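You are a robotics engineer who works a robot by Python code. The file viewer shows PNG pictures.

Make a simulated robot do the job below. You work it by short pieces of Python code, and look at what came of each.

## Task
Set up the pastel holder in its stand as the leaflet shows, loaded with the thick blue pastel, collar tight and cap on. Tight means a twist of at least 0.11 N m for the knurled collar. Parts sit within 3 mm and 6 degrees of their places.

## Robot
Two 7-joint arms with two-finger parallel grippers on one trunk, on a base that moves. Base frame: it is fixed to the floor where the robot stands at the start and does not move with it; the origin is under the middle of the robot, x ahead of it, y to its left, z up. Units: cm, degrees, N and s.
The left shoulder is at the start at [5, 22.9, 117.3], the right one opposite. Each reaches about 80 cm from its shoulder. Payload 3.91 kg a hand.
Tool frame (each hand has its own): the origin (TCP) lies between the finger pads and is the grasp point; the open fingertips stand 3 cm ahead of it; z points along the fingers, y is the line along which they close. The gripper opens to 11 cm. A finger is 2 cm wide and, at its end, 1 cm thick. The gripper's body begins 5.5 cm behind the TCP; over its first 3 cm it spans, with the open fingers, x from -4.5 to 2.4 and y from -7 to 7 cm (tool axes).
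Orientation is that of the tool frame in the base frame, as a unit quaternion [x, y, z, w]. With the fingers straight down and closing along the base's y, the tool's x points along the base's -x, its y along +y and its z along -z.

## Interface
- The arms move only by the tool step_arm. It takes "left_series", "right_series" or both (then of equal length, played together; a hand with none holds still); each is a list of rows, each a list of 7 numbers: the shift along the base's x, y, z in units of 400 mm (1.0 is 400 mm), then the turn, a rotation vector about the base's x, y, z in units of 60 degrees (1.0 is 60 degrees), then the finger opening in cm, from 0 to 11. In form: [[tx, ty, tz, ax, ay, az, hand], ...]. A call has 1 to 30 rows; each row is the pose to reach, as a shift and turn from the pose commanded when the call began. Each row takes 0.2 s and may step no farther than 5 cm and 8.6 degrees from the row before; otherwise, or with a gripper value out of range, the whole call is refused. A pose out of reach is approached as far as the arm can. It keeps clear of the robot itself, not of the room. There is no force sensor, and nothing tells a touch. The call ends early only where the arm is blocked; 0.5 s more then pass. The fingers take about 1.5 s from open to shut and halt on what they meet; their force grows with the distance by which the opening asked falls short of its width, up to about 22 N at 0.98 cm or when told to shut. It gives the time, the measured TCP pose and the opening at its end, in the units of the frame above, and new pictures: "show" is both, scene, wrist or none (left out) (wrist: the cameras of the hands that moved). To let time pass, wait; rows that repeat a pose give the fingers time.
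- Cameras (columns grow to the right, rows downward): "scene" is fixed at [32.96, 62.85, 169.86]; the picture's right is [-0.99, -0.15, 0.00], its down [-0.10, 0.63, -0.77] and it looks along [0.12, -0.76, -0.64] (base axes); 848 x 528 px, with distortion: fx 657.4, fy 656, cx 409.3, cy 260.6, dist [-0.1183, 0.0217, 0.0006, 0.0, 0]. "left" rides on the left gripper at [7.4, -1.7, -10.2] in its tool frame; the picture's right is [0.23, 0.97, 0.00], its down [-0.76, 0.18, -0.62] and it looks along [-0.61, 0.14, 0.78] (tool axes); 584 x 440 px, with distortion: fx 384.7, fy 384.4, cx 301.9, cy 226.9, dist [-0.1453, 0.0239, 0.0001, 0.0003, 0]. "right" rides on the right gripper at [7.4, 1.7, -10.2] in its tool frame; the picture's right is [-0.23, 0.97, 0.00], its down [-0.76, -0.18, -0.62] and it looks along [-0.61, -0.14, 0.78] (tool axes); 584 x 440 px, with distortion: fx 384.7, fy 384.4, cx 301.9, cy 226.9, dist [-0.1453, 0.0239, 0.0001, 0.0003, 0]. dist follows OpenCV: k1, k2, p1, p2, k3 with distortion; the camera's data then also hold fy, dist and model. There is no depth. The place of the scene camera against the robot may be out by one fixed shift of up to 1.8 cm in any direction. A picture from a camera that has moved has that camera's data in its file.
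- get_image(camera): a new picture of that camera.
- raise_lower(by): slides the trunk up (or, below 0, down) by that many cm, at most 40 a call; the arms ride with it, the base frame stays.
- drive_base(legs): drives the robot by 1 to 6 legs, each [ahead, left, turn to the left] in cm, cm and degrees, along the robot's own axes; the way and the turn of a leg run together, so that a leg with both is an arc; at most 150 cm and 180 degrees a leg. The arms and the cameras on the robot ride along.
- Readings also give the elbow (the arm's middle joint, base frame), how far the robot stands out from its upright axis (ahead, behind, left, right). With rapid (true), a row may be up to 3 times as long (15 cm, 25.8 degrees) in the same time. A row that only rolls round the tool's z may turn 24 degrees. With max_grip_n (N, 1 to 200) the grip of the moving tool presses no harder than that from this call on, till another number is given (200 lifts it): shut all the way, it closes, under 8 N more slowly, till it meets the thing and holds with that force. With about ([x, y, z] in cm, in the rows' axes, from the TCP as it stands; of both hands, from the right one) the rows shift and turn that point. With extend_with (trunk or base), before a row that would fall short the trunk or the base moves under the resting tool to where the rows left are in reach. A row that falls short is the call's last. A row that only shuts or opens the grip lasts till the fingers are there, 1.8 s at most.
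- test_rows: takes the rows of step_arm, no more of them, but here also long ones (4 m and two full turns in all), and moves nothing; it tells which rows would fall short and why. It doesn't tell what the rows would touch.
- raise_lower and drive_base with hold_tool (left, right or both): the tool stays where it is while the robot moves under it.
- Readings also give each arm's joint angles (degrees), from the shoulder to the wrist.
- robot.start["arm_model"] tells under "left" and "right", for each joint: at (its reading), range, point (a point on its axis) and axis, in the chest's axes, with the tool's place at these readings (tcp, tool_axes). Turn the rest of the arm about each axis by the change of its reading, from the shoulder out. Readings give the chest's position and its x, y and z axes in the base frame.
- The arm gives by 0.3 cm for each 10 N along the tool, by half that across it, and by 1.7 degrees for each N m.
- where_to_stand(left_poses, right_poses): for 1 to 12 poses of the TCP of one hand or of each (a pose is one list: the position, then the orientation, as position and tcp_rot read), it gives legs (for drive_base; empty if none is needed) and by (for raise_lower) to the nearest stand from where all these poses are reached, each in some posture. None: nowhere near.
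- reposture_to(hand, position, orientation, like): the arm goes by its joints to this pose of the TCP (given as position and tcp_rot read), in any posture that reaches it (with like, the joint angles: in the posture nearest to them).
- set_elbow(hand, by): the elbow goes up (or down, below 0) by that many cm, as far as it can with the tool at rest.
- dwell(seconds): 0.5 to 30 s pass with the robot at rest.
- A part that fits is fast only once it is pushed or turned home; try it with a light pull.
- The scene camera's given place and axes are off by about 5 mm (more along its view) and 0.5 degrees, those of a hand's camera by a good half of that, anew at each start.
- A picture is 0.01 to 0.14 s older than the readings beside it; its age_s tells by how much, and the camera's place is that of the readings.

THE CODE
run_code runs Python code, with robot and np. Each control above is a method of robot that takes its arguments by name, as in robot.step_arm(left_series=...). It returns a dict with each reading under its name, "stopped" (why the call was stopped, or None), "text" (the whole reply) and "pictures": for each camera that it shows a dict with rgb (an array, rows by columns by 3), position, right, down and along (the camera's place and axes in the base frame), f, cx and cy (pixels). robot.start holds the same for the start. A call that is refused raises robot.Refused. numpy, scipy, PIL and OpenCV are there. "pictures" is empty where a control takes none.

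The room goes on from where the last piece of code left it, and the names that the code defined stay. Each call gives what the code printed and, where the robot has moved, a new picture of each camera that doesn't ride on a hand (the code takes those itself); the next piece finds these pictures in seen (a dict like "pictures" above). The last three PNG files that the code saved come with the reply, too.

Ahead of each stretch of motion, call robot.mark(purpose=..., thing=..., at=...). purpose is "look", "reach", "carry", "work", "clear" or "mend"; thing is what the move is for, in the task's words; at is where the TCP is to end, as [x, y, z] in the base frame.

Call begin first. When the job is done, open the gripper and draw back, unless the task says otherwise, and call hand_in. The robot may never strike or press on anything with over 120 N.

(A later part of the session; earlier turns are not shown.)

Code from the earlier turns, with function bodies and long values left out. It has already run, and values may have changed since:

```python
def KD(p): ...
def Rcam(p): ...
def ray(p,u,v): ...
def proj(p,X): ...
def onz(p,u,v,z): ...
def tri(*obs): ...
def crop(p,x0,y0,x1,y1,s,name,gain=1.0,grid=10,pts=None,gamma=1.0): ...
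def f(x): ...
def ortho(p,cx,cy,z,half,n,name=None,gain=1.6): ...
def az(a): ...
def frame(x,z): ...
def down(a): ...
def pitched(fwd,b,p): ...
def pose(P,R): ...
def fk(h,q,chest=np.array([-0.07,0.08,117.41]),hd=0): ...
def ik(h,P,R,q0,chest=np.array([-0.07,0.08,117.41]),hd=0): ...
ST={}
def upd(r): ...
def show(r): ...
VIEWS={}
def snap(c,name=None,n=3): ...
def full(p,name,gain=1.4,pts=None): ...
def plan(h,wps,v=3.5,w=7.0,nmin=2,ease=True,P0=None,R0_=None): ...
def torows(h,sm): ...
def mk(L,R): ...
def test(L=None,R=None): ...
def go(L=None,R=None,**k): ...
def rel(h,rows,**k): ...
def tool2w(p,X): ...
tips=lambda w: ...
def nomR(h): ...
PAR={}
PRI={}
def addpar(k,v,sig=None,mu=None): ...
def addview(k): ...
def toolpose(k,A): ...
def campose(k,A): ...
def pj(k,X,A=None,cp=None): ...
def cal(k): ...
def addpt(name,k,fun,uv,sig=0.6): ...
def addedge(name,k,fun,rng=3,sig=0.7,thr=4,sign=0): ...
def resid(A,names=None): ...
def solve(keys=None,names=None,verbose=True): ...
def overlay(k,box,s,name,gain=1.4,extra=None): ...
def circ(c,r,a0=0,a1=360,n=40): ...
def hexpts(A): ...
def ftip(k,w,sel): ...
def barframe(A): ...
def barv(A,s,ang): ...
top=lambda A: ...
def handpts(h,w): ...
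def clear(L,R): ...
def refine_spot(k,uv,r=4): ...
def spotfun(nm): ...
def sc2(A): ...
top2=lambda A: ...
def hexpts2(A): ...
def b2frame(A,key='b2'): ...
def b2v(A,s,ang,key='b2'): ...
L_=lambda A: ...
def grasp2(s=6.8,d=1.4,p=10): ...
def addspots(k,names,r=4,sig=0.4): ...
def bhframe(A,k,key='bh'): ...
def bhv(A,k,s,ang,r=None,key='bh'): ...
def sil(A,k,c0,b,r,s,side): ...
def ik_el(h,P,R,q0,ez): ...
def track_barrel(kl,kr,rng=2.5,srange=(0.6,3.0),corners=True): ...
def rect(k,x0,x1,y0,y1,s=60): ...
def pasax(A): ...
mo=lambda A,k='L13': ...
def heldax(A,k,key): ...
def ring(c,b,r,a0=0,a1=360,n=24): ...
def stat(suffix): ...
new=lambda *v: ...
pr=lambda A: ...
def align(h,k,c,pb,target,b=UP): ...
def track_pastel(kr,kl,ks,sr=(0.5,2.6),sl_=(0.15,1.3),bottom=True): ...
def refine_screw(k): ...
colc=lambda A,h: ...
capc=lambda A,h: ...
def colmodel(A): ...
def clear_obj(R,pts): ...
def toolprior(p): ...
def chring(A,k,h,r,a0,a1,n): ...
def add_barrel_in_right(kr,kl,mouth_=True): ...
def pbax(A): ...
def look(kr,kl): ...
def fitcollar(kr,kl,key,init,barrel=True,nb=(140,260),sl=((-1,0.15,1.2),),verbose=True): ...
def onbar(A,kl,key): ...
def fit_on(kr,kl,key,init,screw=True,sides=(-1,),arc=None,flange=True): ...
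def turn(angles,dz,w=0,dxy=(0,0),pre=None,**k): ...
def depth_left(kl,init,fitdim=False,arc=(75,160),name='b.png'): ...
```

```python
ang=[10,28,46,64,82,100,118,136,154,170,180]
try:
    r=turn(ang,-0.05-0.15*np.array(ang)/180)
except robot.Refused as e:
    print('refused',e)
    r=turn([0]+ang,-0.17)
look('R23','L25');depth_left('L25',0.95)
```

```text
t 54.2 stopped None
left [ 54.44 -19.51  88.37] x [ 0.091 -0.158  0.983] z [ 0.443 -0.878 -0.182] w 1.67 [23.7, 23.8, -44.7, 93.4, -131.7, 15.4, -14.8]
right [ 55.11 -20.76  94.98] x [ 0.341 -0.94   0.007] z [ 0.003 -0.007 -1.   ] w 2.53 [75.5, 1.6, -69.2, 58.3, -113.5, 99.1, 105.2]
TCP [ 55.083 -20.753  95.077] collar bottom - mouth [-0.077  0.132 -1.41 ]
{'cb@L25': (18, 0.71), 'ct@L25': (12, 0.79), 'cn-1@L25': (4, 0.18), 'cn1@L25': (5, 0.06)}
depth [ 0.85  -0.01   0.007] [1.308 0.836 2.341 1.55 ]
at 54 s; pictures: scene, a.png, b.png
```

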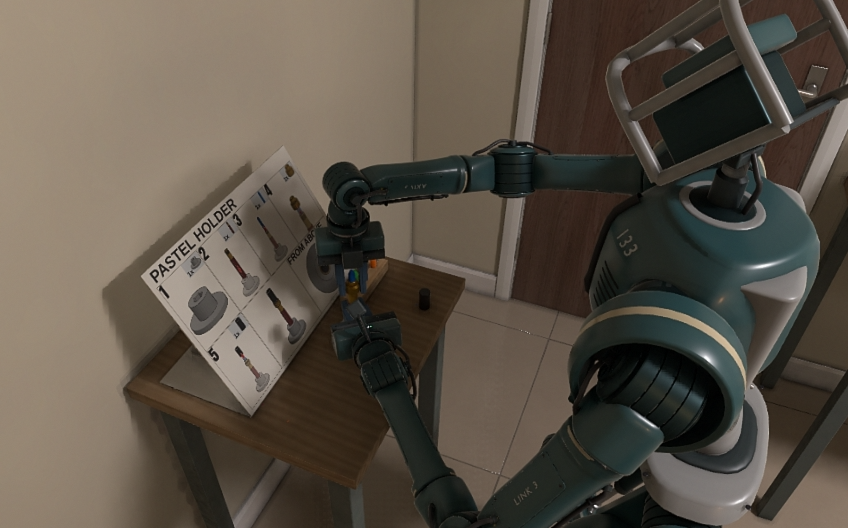

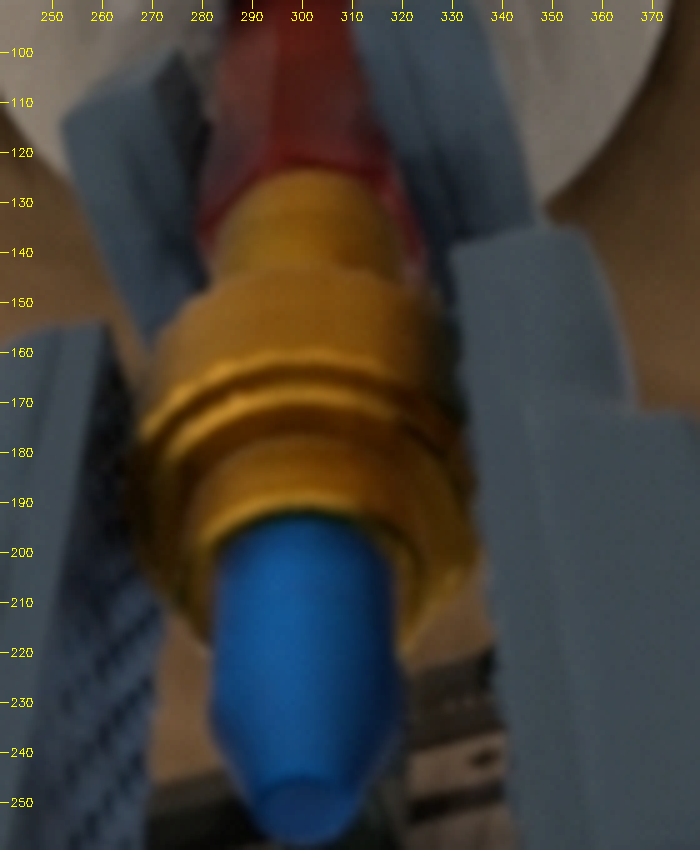

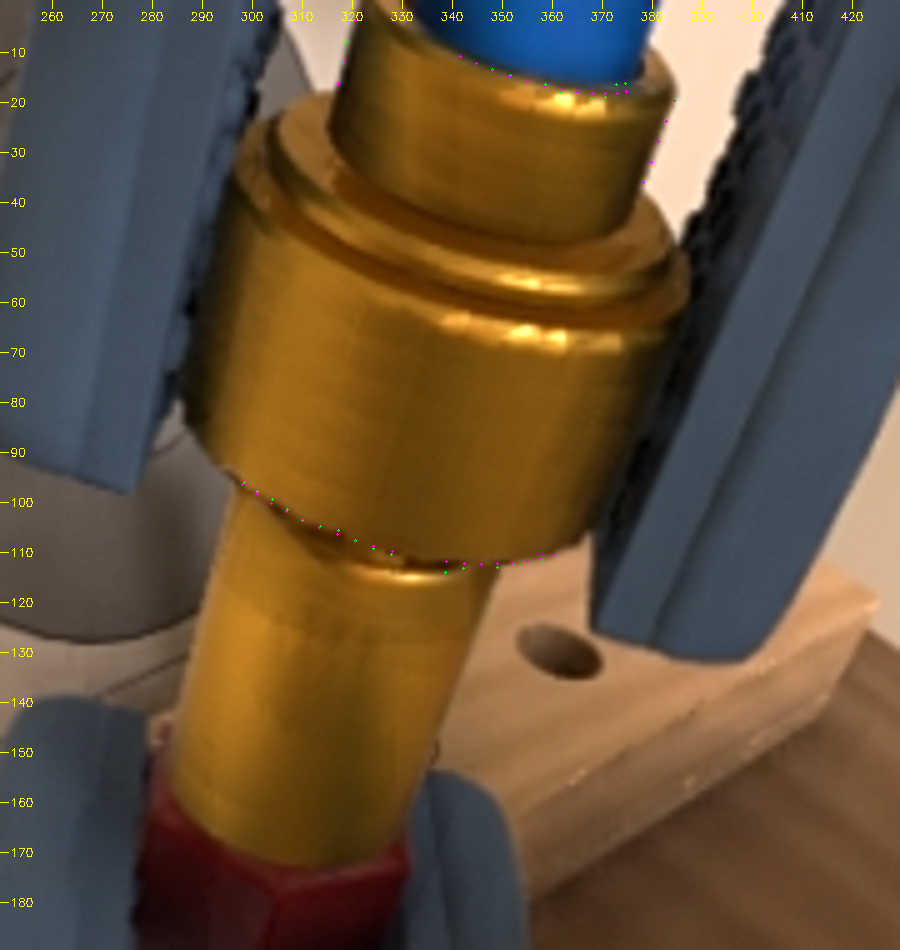

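```python
def prof(total,step):
    n=int(np.ceil(total/step))+1;sp=np.ones(n);sp[0]=0.55;sp[-1]=0.45;return list(np.cumsum(sp)/sp.sum()*total)
AX=np.array([0.001,-0.005,-1.]);AX/=np.linalg.norm(AX)
def rewind(lift,total=300,pre=(),a0=0):
    rows=list(pre)+[[0,0,lift,*(AX*a0),0],[0,0,lift,*(AX*a0),3.5]]
    rows+=[[0,0,lift,*(AX*(a0-a)),3.5] for a in prof(total,22.5)]
    rows+=[[0,0,lift,*(AX*(a0-total)),0]]
    return rel('right',rows)
def stroke(total=300,pre=0.1,lead=0.15):
    ang=np.array(prof(total,19));return turn(ang,-pre-lead*ang/360)
r=rewind(0.24,pre=[[0,0,0,*(AX*a),0] for a in (12,24)],a0=30)
look('R24','L26')
```

```text
t 59.2 stopped None
left [ 54.44 -19.52  88.38] x [ 0.09  -0.158  0.983] z [ 0.446 -0.877 -0.181] w 1.67 [23.0, 23.2, -43.9, 93.1, -130.2, 15.6, -17.2]
right [ 55.09 -20.72  94.95] x [-0.938 -0.347 -0.001] z [ 0.003 -0.004 -1.   ] w 2.67 [83.6, 3.6, -85.5, 58.7, -97.9, 90.1, -162.5]
TCP [ 55.101 -20.687  94.978] collar bottom - mouth [ 0.162  0.092 -1.507]
at 59 s; pictures: scene, a.png, b.png
```

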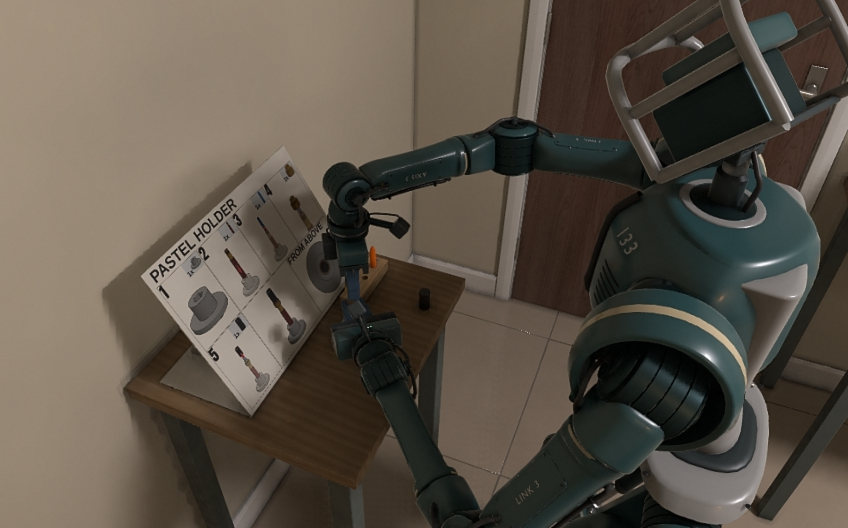

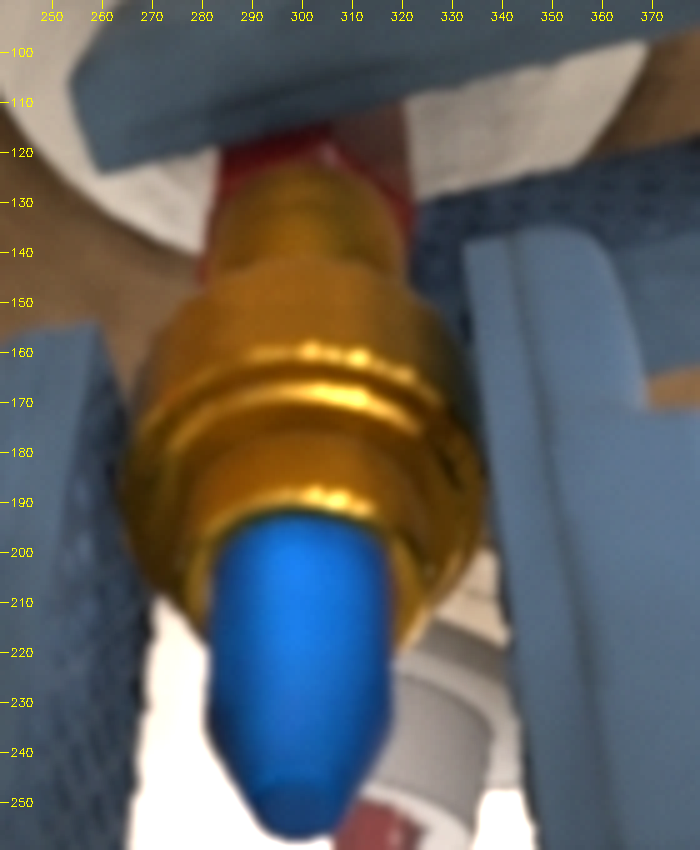

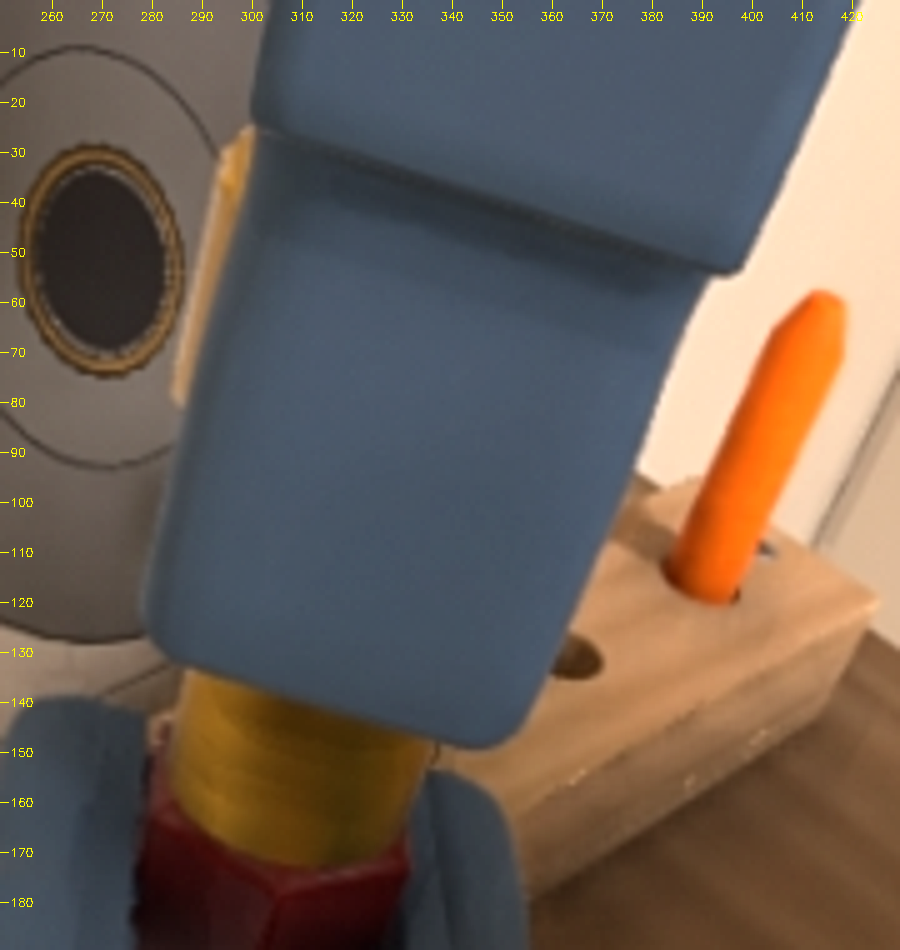

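```python
r=stroke()
look('R25','L27');depth_left('L27',0.98,arc=(60,130))
def azx(): 
    x=ST['right']['R'].apply([1,0,0]);return np.degrees(np.arctan2(x[1],x[0]))
print(azx())
```

```text
t 63.0 stopped None
left [ 54.42 -19.53  88.38] x [ 0.089 -0.16   0.983] z [ 0.446 -0.876 -0.183] w 1.67 [23.0, 23.2, -43.9, 93.2, -130.3, 15.8, -17.2]
right [ 55.05 -20.74  94.84] x [-0.176 -0.984  0.004] z [ 0.001 -0.004 -1.   ] w 2.66 [74.1, 1.3, -67.3, 58.5, -115.7, 99.8, 134.8]
TCP [ 55.001 -20.728  94.899] collar bottom - mouth [-0.073  0.168 -1.588]
{'cb@L27': (19, 0.72), 'ct@L27': (12, 0.75), 'cn-1@L27': (5, 1.18), 'cn1@L27': (4, 1.32)}
depth [ 0.957 -0.007  0.024] [1.308 0.836 2.341 1.55 ]
-100.13970047240572
at 63 s; pictures: scene, a.png, b.png
```

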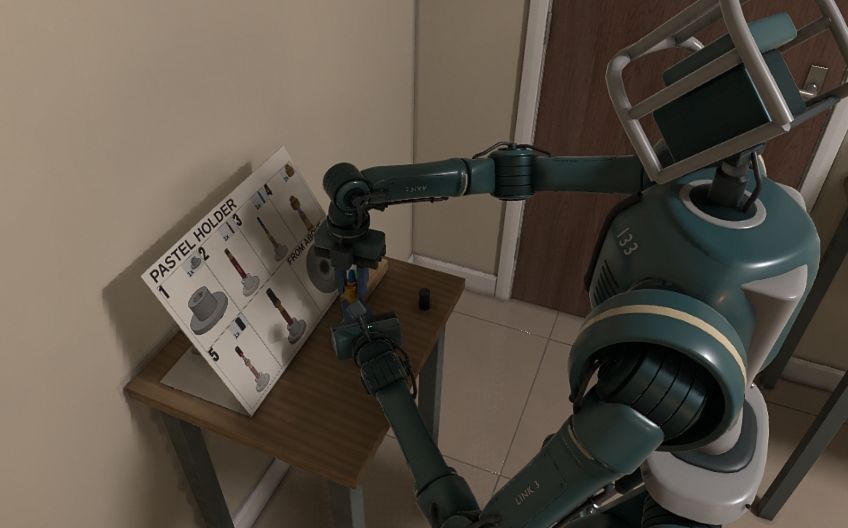

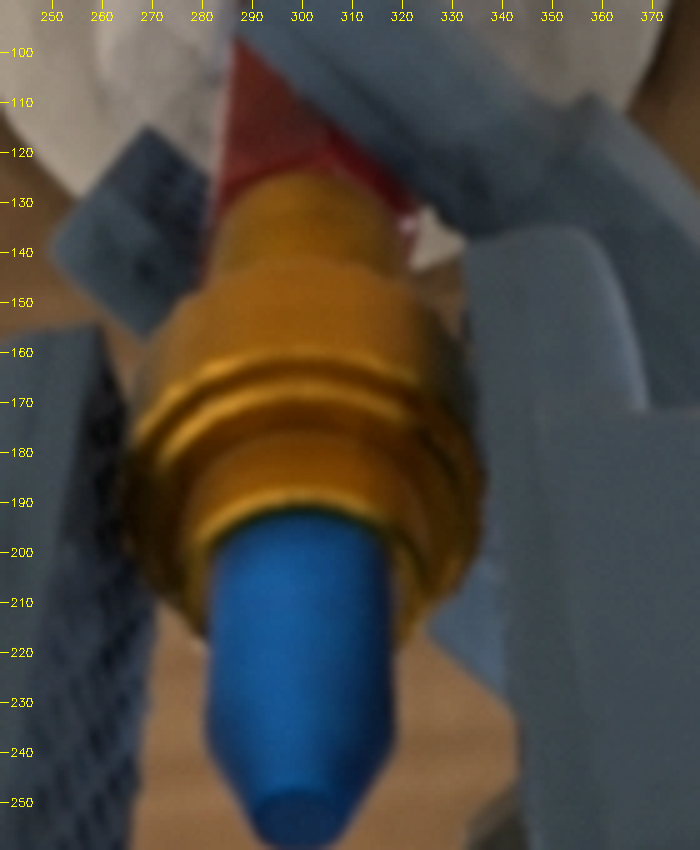

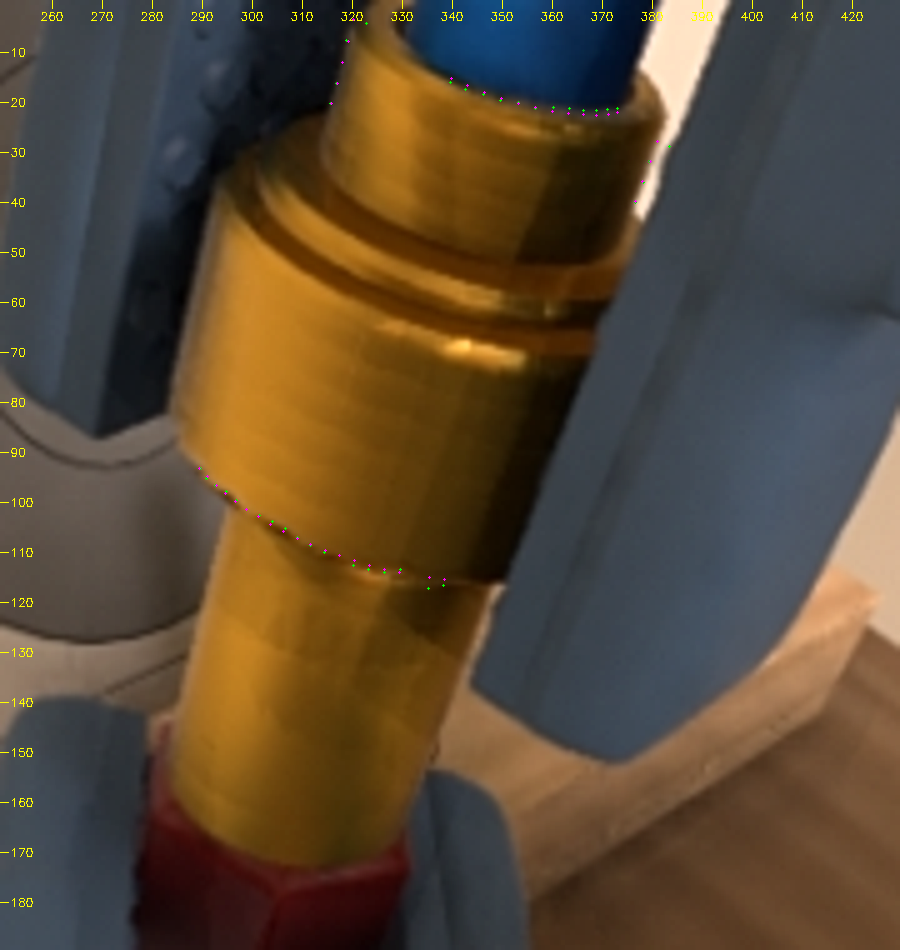

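```python
def neck_v(kl):
    im=VIEWS[kl]['rgb'].astype(float);out=[]
    for u in (345,350,355):
        s=(im[:70,u-1:u+2,2]-im[:70,u-1:u+2,0]).mean(1)/(im[:70,u-1:u+2].sum(2).mean(1)+10);mid=(s[:4].mean()+s[45:55].mean())/2
        i=np.argmax(s<mid);out.append(i-1+(s[i-1]-mid)/(s[i-1]-s[i]))
    return np.mean(out)
print([round(neck_v(k),2) for k in ('L24','L25','L27')])
LOG=[('L27',0.957)];cnt=28
def cycle(back=300,fwd=300):
    global cnt
    rewind(0.08,total=back);stroke(fwd,pre=0.08,lead=0.137)
    kl='L%d'%cnt;kr='R%d'%cnt;cnt+=1
    look(kr,kl);d=depth_left(kl,LOG[-1][1]+0.09,arc=(60,130));adv=neck_v(kl)-neck_v(LOG[-1][0]);LOG.append((kl,d));print('advance px',round(adv,2),'az',azx());return adv
for i in range(2):
    if cycle()<3.0: break
```

```text
[np.float64(9.63), np.float64(13.23), np.float64(18.7)]
t 67.9 stopped None
left [ 54.45 -19.52  88.38] x [ 0.091 -0.159  0.983] z [ 0.447 -0.875 -0.183] w 1.67 [23.0, 23.2, -43.8, 93.2, -130.4, 15.7, -17.1]
right [ 55.   -20.77  94.85] x [-0.938 -0.347 -0.007] z [ 0.009 -0.004 -1.   ] w 2.55 [83.6, 3.9, -85.7, 59.1, -97.9, 89.9, -162.3]
t 71.7 stopped None
left [ 54.42 -19.54  88.38] x [ 0.087 -0.162  0.983] z [ 0.446 -0.876 -0.184] w 1.67 [23.1, 23.3, -44.0, 93.2, -130.5, 15.6, -17.2]
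right [ 55.08 -20.66  94.64] x [-0.173 -0.985  0.005] z [ 0.005 -0.006 -1.   ] w 2.47 [73.7, 1.2, -66.7, 58.7, -116.6, 100.0, 134.5]
TCP [ 55.05  -20.697  94.714] collar bottom - mouth [-0.012  0.19  -1.773]
{'cb@L28': (20, 1.01), 'ct@L28': (12, 0.61), 'cn-1@L28': (5, 0.42), 'cn1@L28': (5, 0.82)}
depth [1.083 0.015 0.004] [1.308 0.836 2.341 1.55 ]
advance px 5.03 az -99.97898723710563
t 76.6 stopped None
left [ 54.45 -19.53  88.38] x [ 0.09  -0.158  0.983] z [ 0.446 -0.877 -0.181] w 1.67 [23.1, 23.3, -43.9, 93.2, -130.6, 15.7, -16.8]
right [ 55.01 -20.75  94.84] x [-0.938 -0.347 -0.003] z [ 0.005 -0.003 -1.   ] w 2.6 [83.4, 3.9, -85.4, 59.0, -98.2, 90.1, -162.4]
t 80.4 stopped None
left [ 54.44 -19.5   88.37] x [ 0.09  -0.158  0.983] z [ 0.446 -0.877 -0.181] w 1.67 [23.2, 23.4, -44.1, 93.2, -130.4, 15.4, -16.8]
right [ 55.05 -20.8   94.75] x [-0.175 -0.985  0.008] z [-0.001 -0.008 -1.   ] w 2.6 [74.3, 1.3, -67.8, 58.3, -115.5, 99.6, 134.8]
TCP [ 55.008 -20.792  94.734] collar bottom - mouth [-0.072  0.088 -1.753]
{'cb@L29': (20, 0.83), 'ct@L29': (12, 0.9), 'cn-1@L29': (5, 0.31), 'cn1@L29': (5, 0.27)}
depth [ 1.218 -0.     0.006] [1.308 0.836 2.341 1.55 ]
advance px 5.17 az -100.06608059253277
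at 80 s; pictures: scene, a.png, b.png
```

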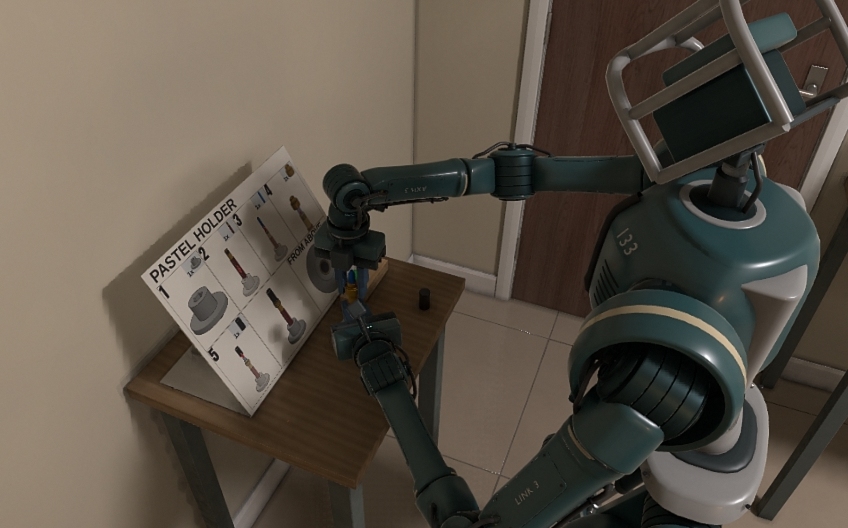

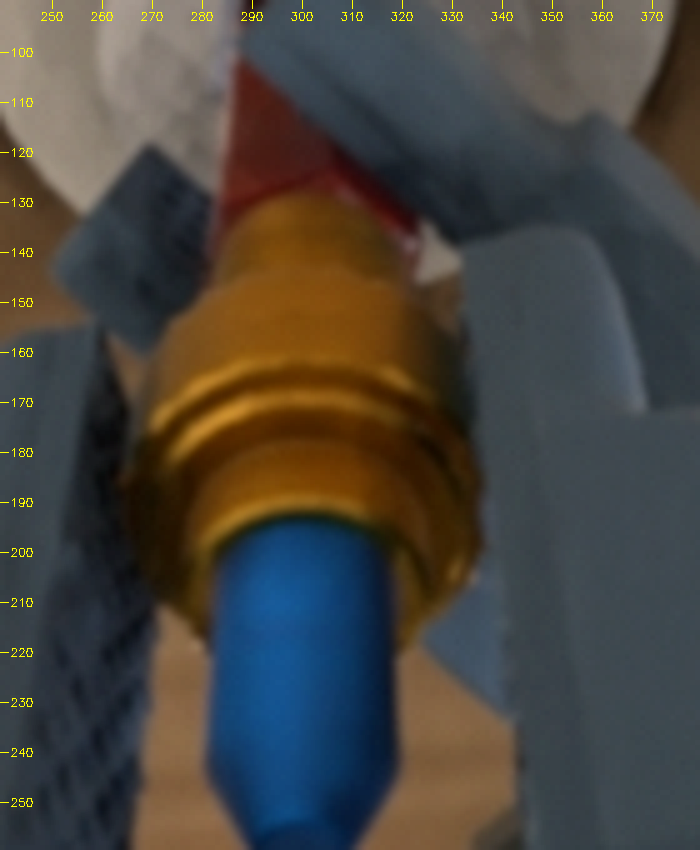

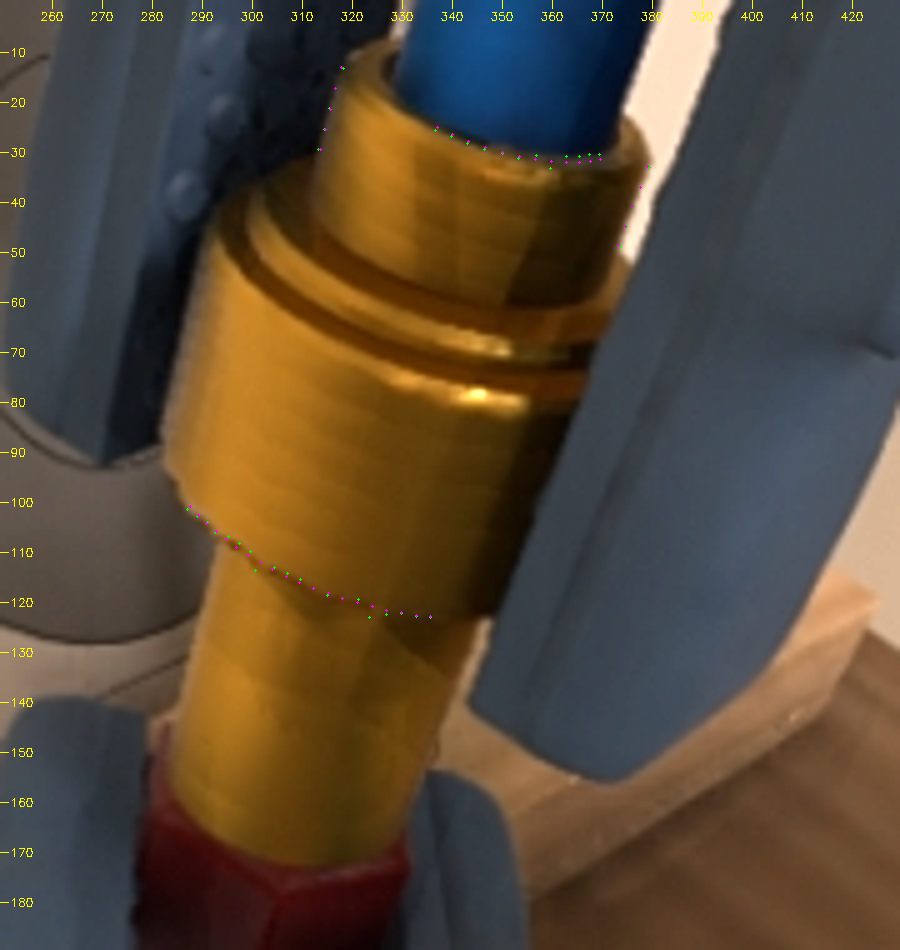

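```python
def neck_v(kl):
    im=VIEWS[kl]['rgb'].astype(float);out=[]
    for u in (345,350,355):
        s=(im[:80,u-1:u+2,2]-im[:80,u-1:u+2,0]).mean(1)/(im[:80,u-1:u+2].sum(2).mean(1)+10);mid=(s[:4].mean()+s[50:60].mean())/2
        i=np.argmax(s<mid);out.append(i-1+(s[i-1]-mid)/(s[i-1]-s[i]))
    return np.mean(out)
for i in range(2):
    if cycle()<4.0: break
print(LOG)
```

```text
t 85.0 stopped None
left [ 54.45 -19.53  88.38] x [ 0.09  -0.16   0.983] z [ 0.444 -0.877 -0.183] w 1.67 [23.2, 23.4, -44.5, 92.7, -130.1, 15.0, -17.1]
right [ 55.04 -20.79  94.8 ] x [-0.937 -0.348 -0.007] z [ 0.009 -0.003 -1.   ] w 2.64 [82.8, 3.8, -84.9, 58.9, -98.9, 89.9, -162.6]
t 89.0 stopped None
left [ 54.38 -19.57  88.33] x [ 0.089 -0.162  0.983] z [ 0.45  -0.874 -0.185] w 1.67 [22.6, 22.9, -43.5, 93.4, -131.7, 15.9, -16.4]
right [ 54.96 -20.8   94.44] x [-0.176 -0.984  0.002] z [-0.002 -0.001 -1.   ] w 2.57 [74.1, 1.3, -67.8, 58.1, -115.4, 99.4, 134.7]
TCP [ 55.027 -20.797  94.494] collar bottom - mouth [-0.055  0.103 -1.993]
{'cb@L30': (20, 0.63), 'ct@L30': (12, 0.72), 'cn-1@L30': (5, 1.27), 'cn1@L30': (5, 0.61)}
depth [1.304 0.008 0.003] [1.308 0.836 2.341 1.55 ]
advance px 3.41 az -100.13943464175004
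[('L27', 0.957), ('L28', np.float64(1.0832726028562616)), ('L29', np.float64(1.2183984252948579)), ('L30', np.float64(1.3037248570569955))]
at 89 s; pictures: scene, a.png, b.png
```

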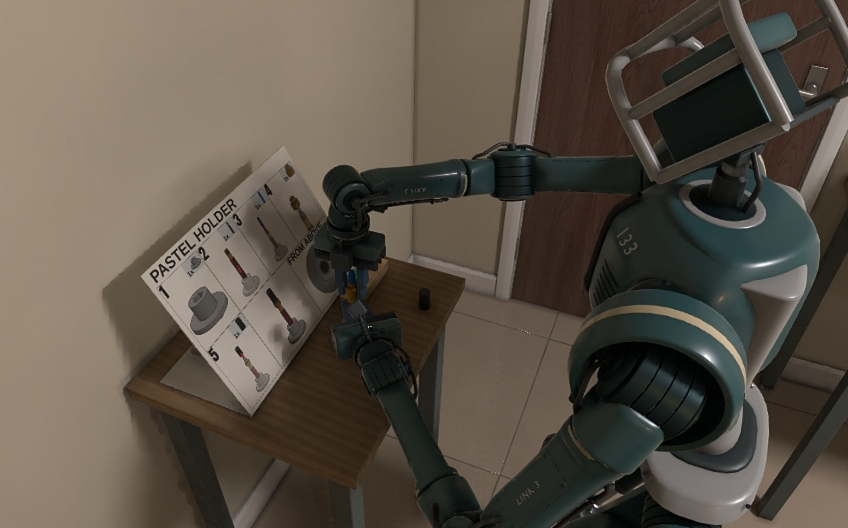

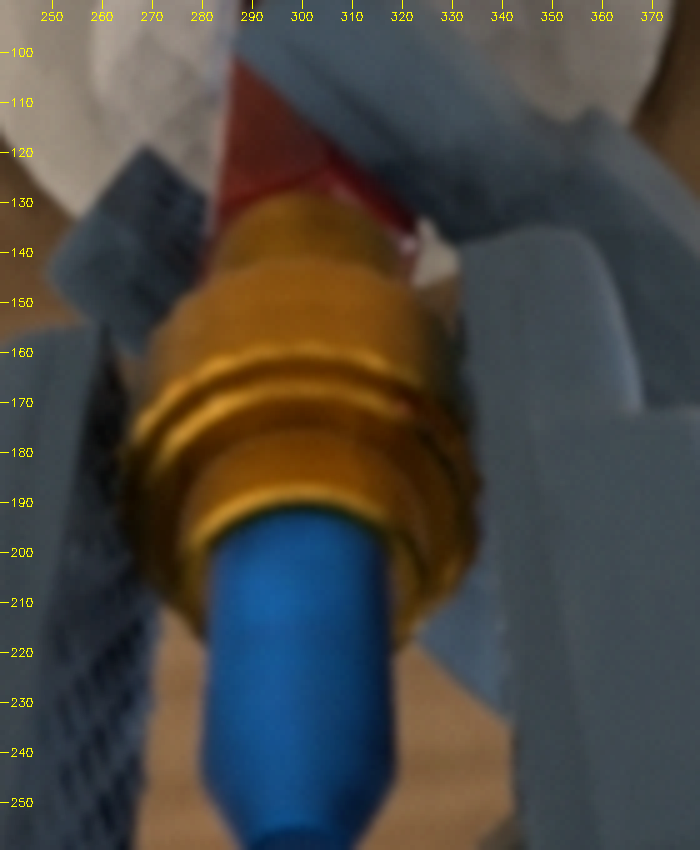

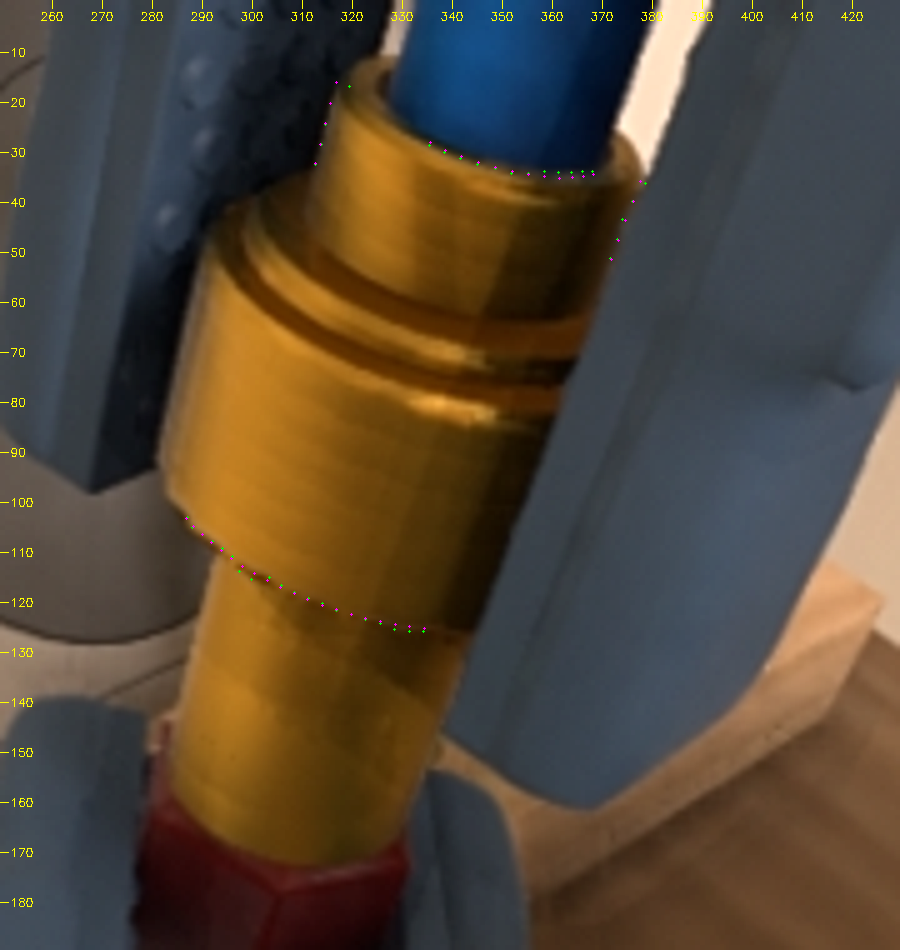

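```python
def rewind(lift,total=300,pre=(),a0=0,**k):
    rows=list(pre)+[[0,0,lift,*(AX*a0),0],[0,0,lift,*(AX*a0),3.5]]
    rows+=[[0,0,lift,*(AX*(a0-a)),3.5] for a in prof(total,22.5)]
    rows+=[[0,0,lift,*(AX*(a0-total)),0]]
    return rel('right',rows,**k)
rewind(0.05,total=120,max_grip_n=14)
r=turn(prof(120,14),0.0)
look('R31','L31');d=depth_left('L31',1.31,arc=(60,130));print('advance px',neck_v('L31')-neck_v('L30'),azx())
```

```text
t 92.1 stopped None
left [ 54.39 -19.58  88.33] x [ 0.089 -0.16   0.983] z [ 0.451 -0.873 -0.183] w 1.67 [22.6, 22.9, -43.5, 93.3, -131.7, 15.8, -16.4]
right [ 54.97 -20.83  94.49] x [ 0.939  0.344 -0.001] z [ 0.001 -0.004 -1.   ] w 2.52 [78.4, 2.8, -76.5, 58.3, -106.8, 94.8, 16.3]
t 94.5 stopped None
left [ 54.37 -19.58  88.33] x [ 0.088 -0.159  0.983] z [ 0.449 -0.875 -0.182] w 1.71 [22.8, 23.1, -43.8, 93.3, -131.4, 15.7, -16.5]
right [ 54.95 -20.78  94.49] x [-0.175 -0.985  0.002] z [-0.002 -0.001 -1.   ] w 2.56 [73.9, 1.3, -67.5, 58.3, -115.7, 99.5, 134.6]
TCP [ 55.011 -20.777  94.542] collar bottom - mouth [-0.07   0.125 -1.944]
{'cb@L31': (20, 0.66), 'ct@L31': (12, 0.75), 'cn-1@L31': (4, 0.26), 'cn1@L31': (5, 0.95)}
depth [ 1.304  0.003 -0.014] [1.308 0.836 2.341 1.55 ]
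advance px -0.15260149353195374 -100.06584366399348
at 94 s; pictures: scene, a.png, b.png
```

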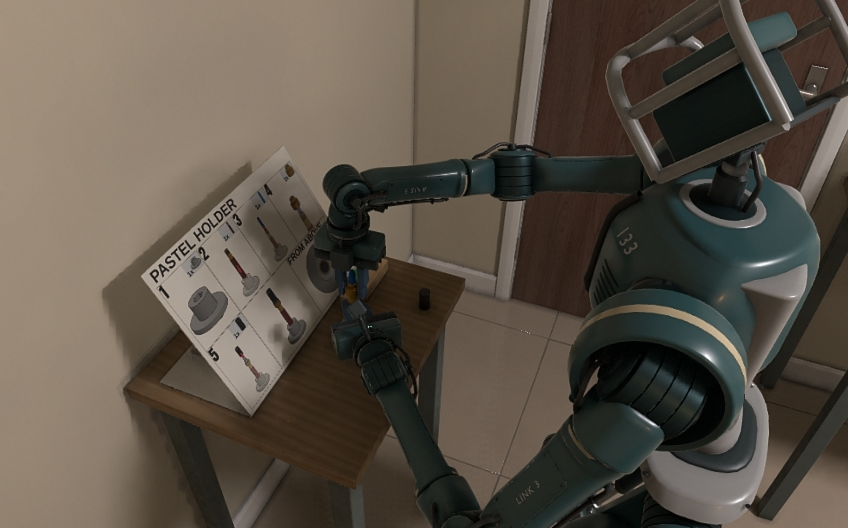

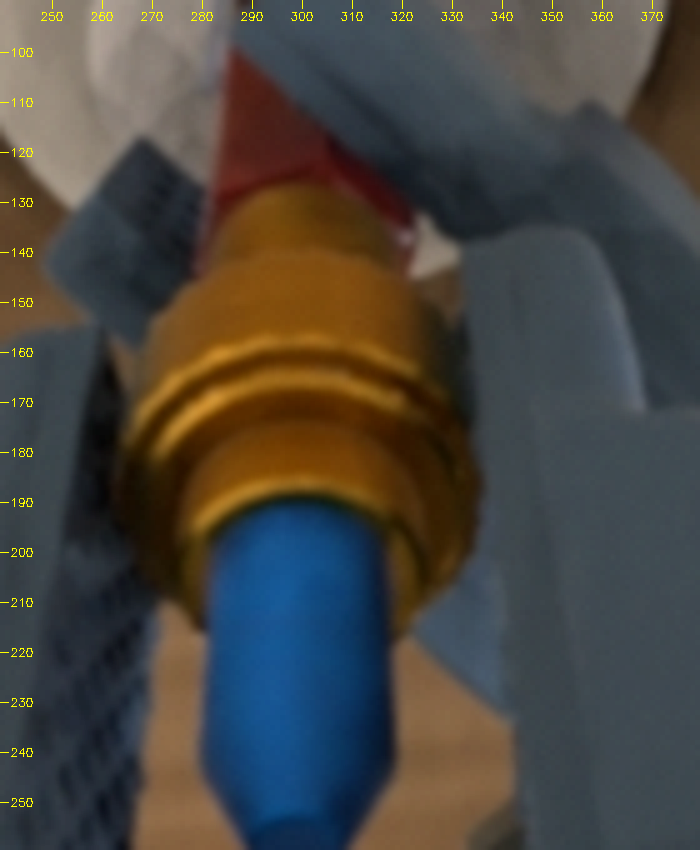

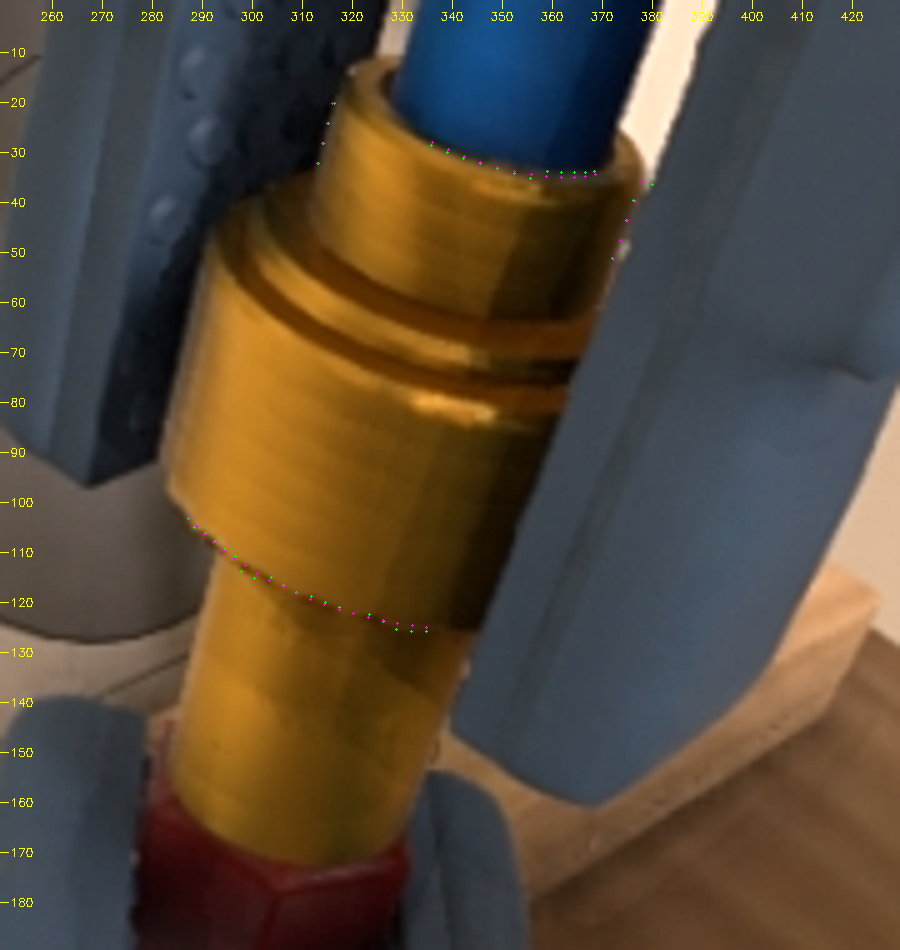

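```python
robot.mark(purpose='clear',thing='knurled collar',at=[54.4,-24.3,95.6])
r=rel('right',[[0,0,0,0,0,0,3.8]])
snap('right','R32');addview('R32');snap('left','L32');addview('L32')
ST['right']['P'],ST['right']['R']=toolpose('R32',PAR);P0=ST['right']['P']
Pk=np.array([*PAR['cap'],PAR['ztab'][0]+4.0-2.2+3]);Rk=down(-45)
Rs=plan('right',[(P0+3.2*az(-100)+[0,0,0.6],down(-100),3.8),(np.array([48.5,-29.5,94.5]),down(-72),3.8),(Pk+[0.4,0.2,5.5],down(-48),3.8),(Pk+[0,0,3],Rk,3.8),(Pk,Rk,3.6)],v=2.2,w=7)
post=np.array([[55.1,-20.77,z,1.36 if 91.8<z<93.4 else (0.9 if z<94.3 else 0.6)] for z in np.arange(85,96.7,0.6)])
print(np.array([s[0] for s in Rs]).round(1));print(clear([(ST['left']['P'],ST['left']['R'],1.7)],Rs),clear_obj(Rs,post));test(R=Rs)
crop(VIEWS['L32'],250,0,430,190,5,'b.png',1.4)
```

```text
t 95.0 stopped None
left [ 54.39 -19.58  88.33] x [ 0.091 -0.157  0.983] z [ 0.451 -0.874 -0.181] w 1.71 [22.6, 22.9, -43.5, 93.3, -131.6, 15.8, -16.4]
right [ 54.95 -20.8   94.48] x [-0.175 -0.985  0.002] z [-0.002 -0.001 -1.   ] w 3.76 [73.9, 1.3, -67.5, 58.3, -115.7, 99.4, 134.6]
[[ 54.9 -21.9  94.8]
 [ 54.5 -23.9  95.1]
 [ 53.6 -25.5  95.1]
 [ 52.1 -27.   95. ]
 [ 50.3 -28.3  94.8]
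 [ 48.7 -29.4  94.5]
 [ 47.3 -30.1  94. ]
 [ 45.8 -30.7  92.9]
 [ 44.6 -31.2  91.4]
 [ 43.9 -31.5  89.7]
 [ 43.6 -31.7  87.6]
 [ 43.6 -31.7  85.6]
 [ 43.6 -31.7  84.7]]
[1.9 2.9 3.6 4.  4.8 5.7 6.5 7.4 8.2 8.9 8.  6.9 6.5] [0.2 1.4 2.5 3.6 4.9 6.2 6.8 7.1 7.4 7.6 7.3 7.2 7.2]
every row is in reach
at 95 s; pictures: scene, b.png
```

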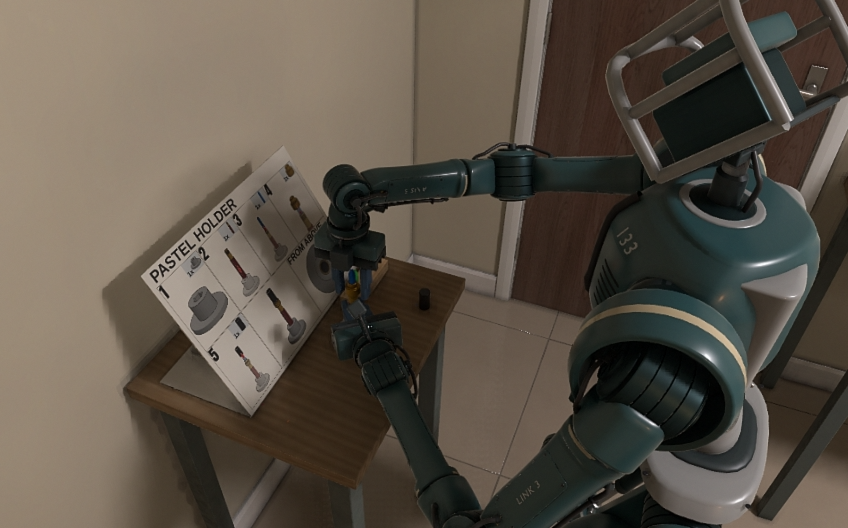

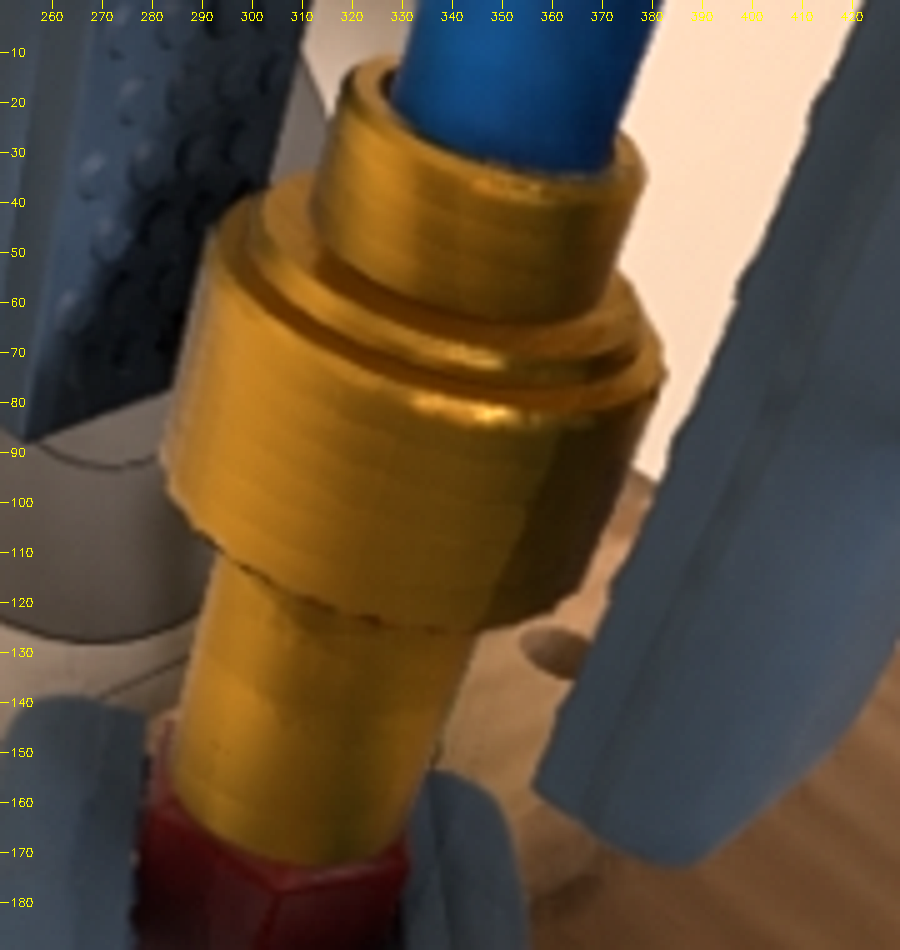

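```python
robot.mark(purpose='reach',thing='cap',at=list(map(float,Pk)))
r=go(R=Rs)
snap('right','R33');addview('R33');snap('left','L33');addview('L33');snap('scene','S8')
capm=lambda A:np.vstack([circ(capc(A,h),A['capdim'][0],n=24) for h in (0,A['capdim'][1])])
full(VIEWS['R33'],'a.png',1.8,pts=pj('R33',capm(PAR)));full(VIEWS['L33'],'b.png')
TP,TR=toolpose('R33',PAR);print(TP,TR.inv().apply(capc(PAR,0)-TP))
```

```text
t 98.1 stopped None
left [ 54.38 -19.57  88.33] x [ 0.09  -0.161  0.983] z [ 0.451 -0.874 -0.184] w 1.71 [22.7, 22.9, -43.6, 93.3, -131.6, 15.8, -16.4]
right [ 43.73 -31.63  84.68] x [ 0.711 -0.703  0.001] z [ 0.003  0.001 -1.   ] w 3.56 [60.6, 31.4, -74.2, 91.7, -114.9, 90.1, 84.2]
[ 43.704 -31.574  84.742] [-0.015  0.123  4.806]
at 98 s; pictures: scene, a.png, b.png
```

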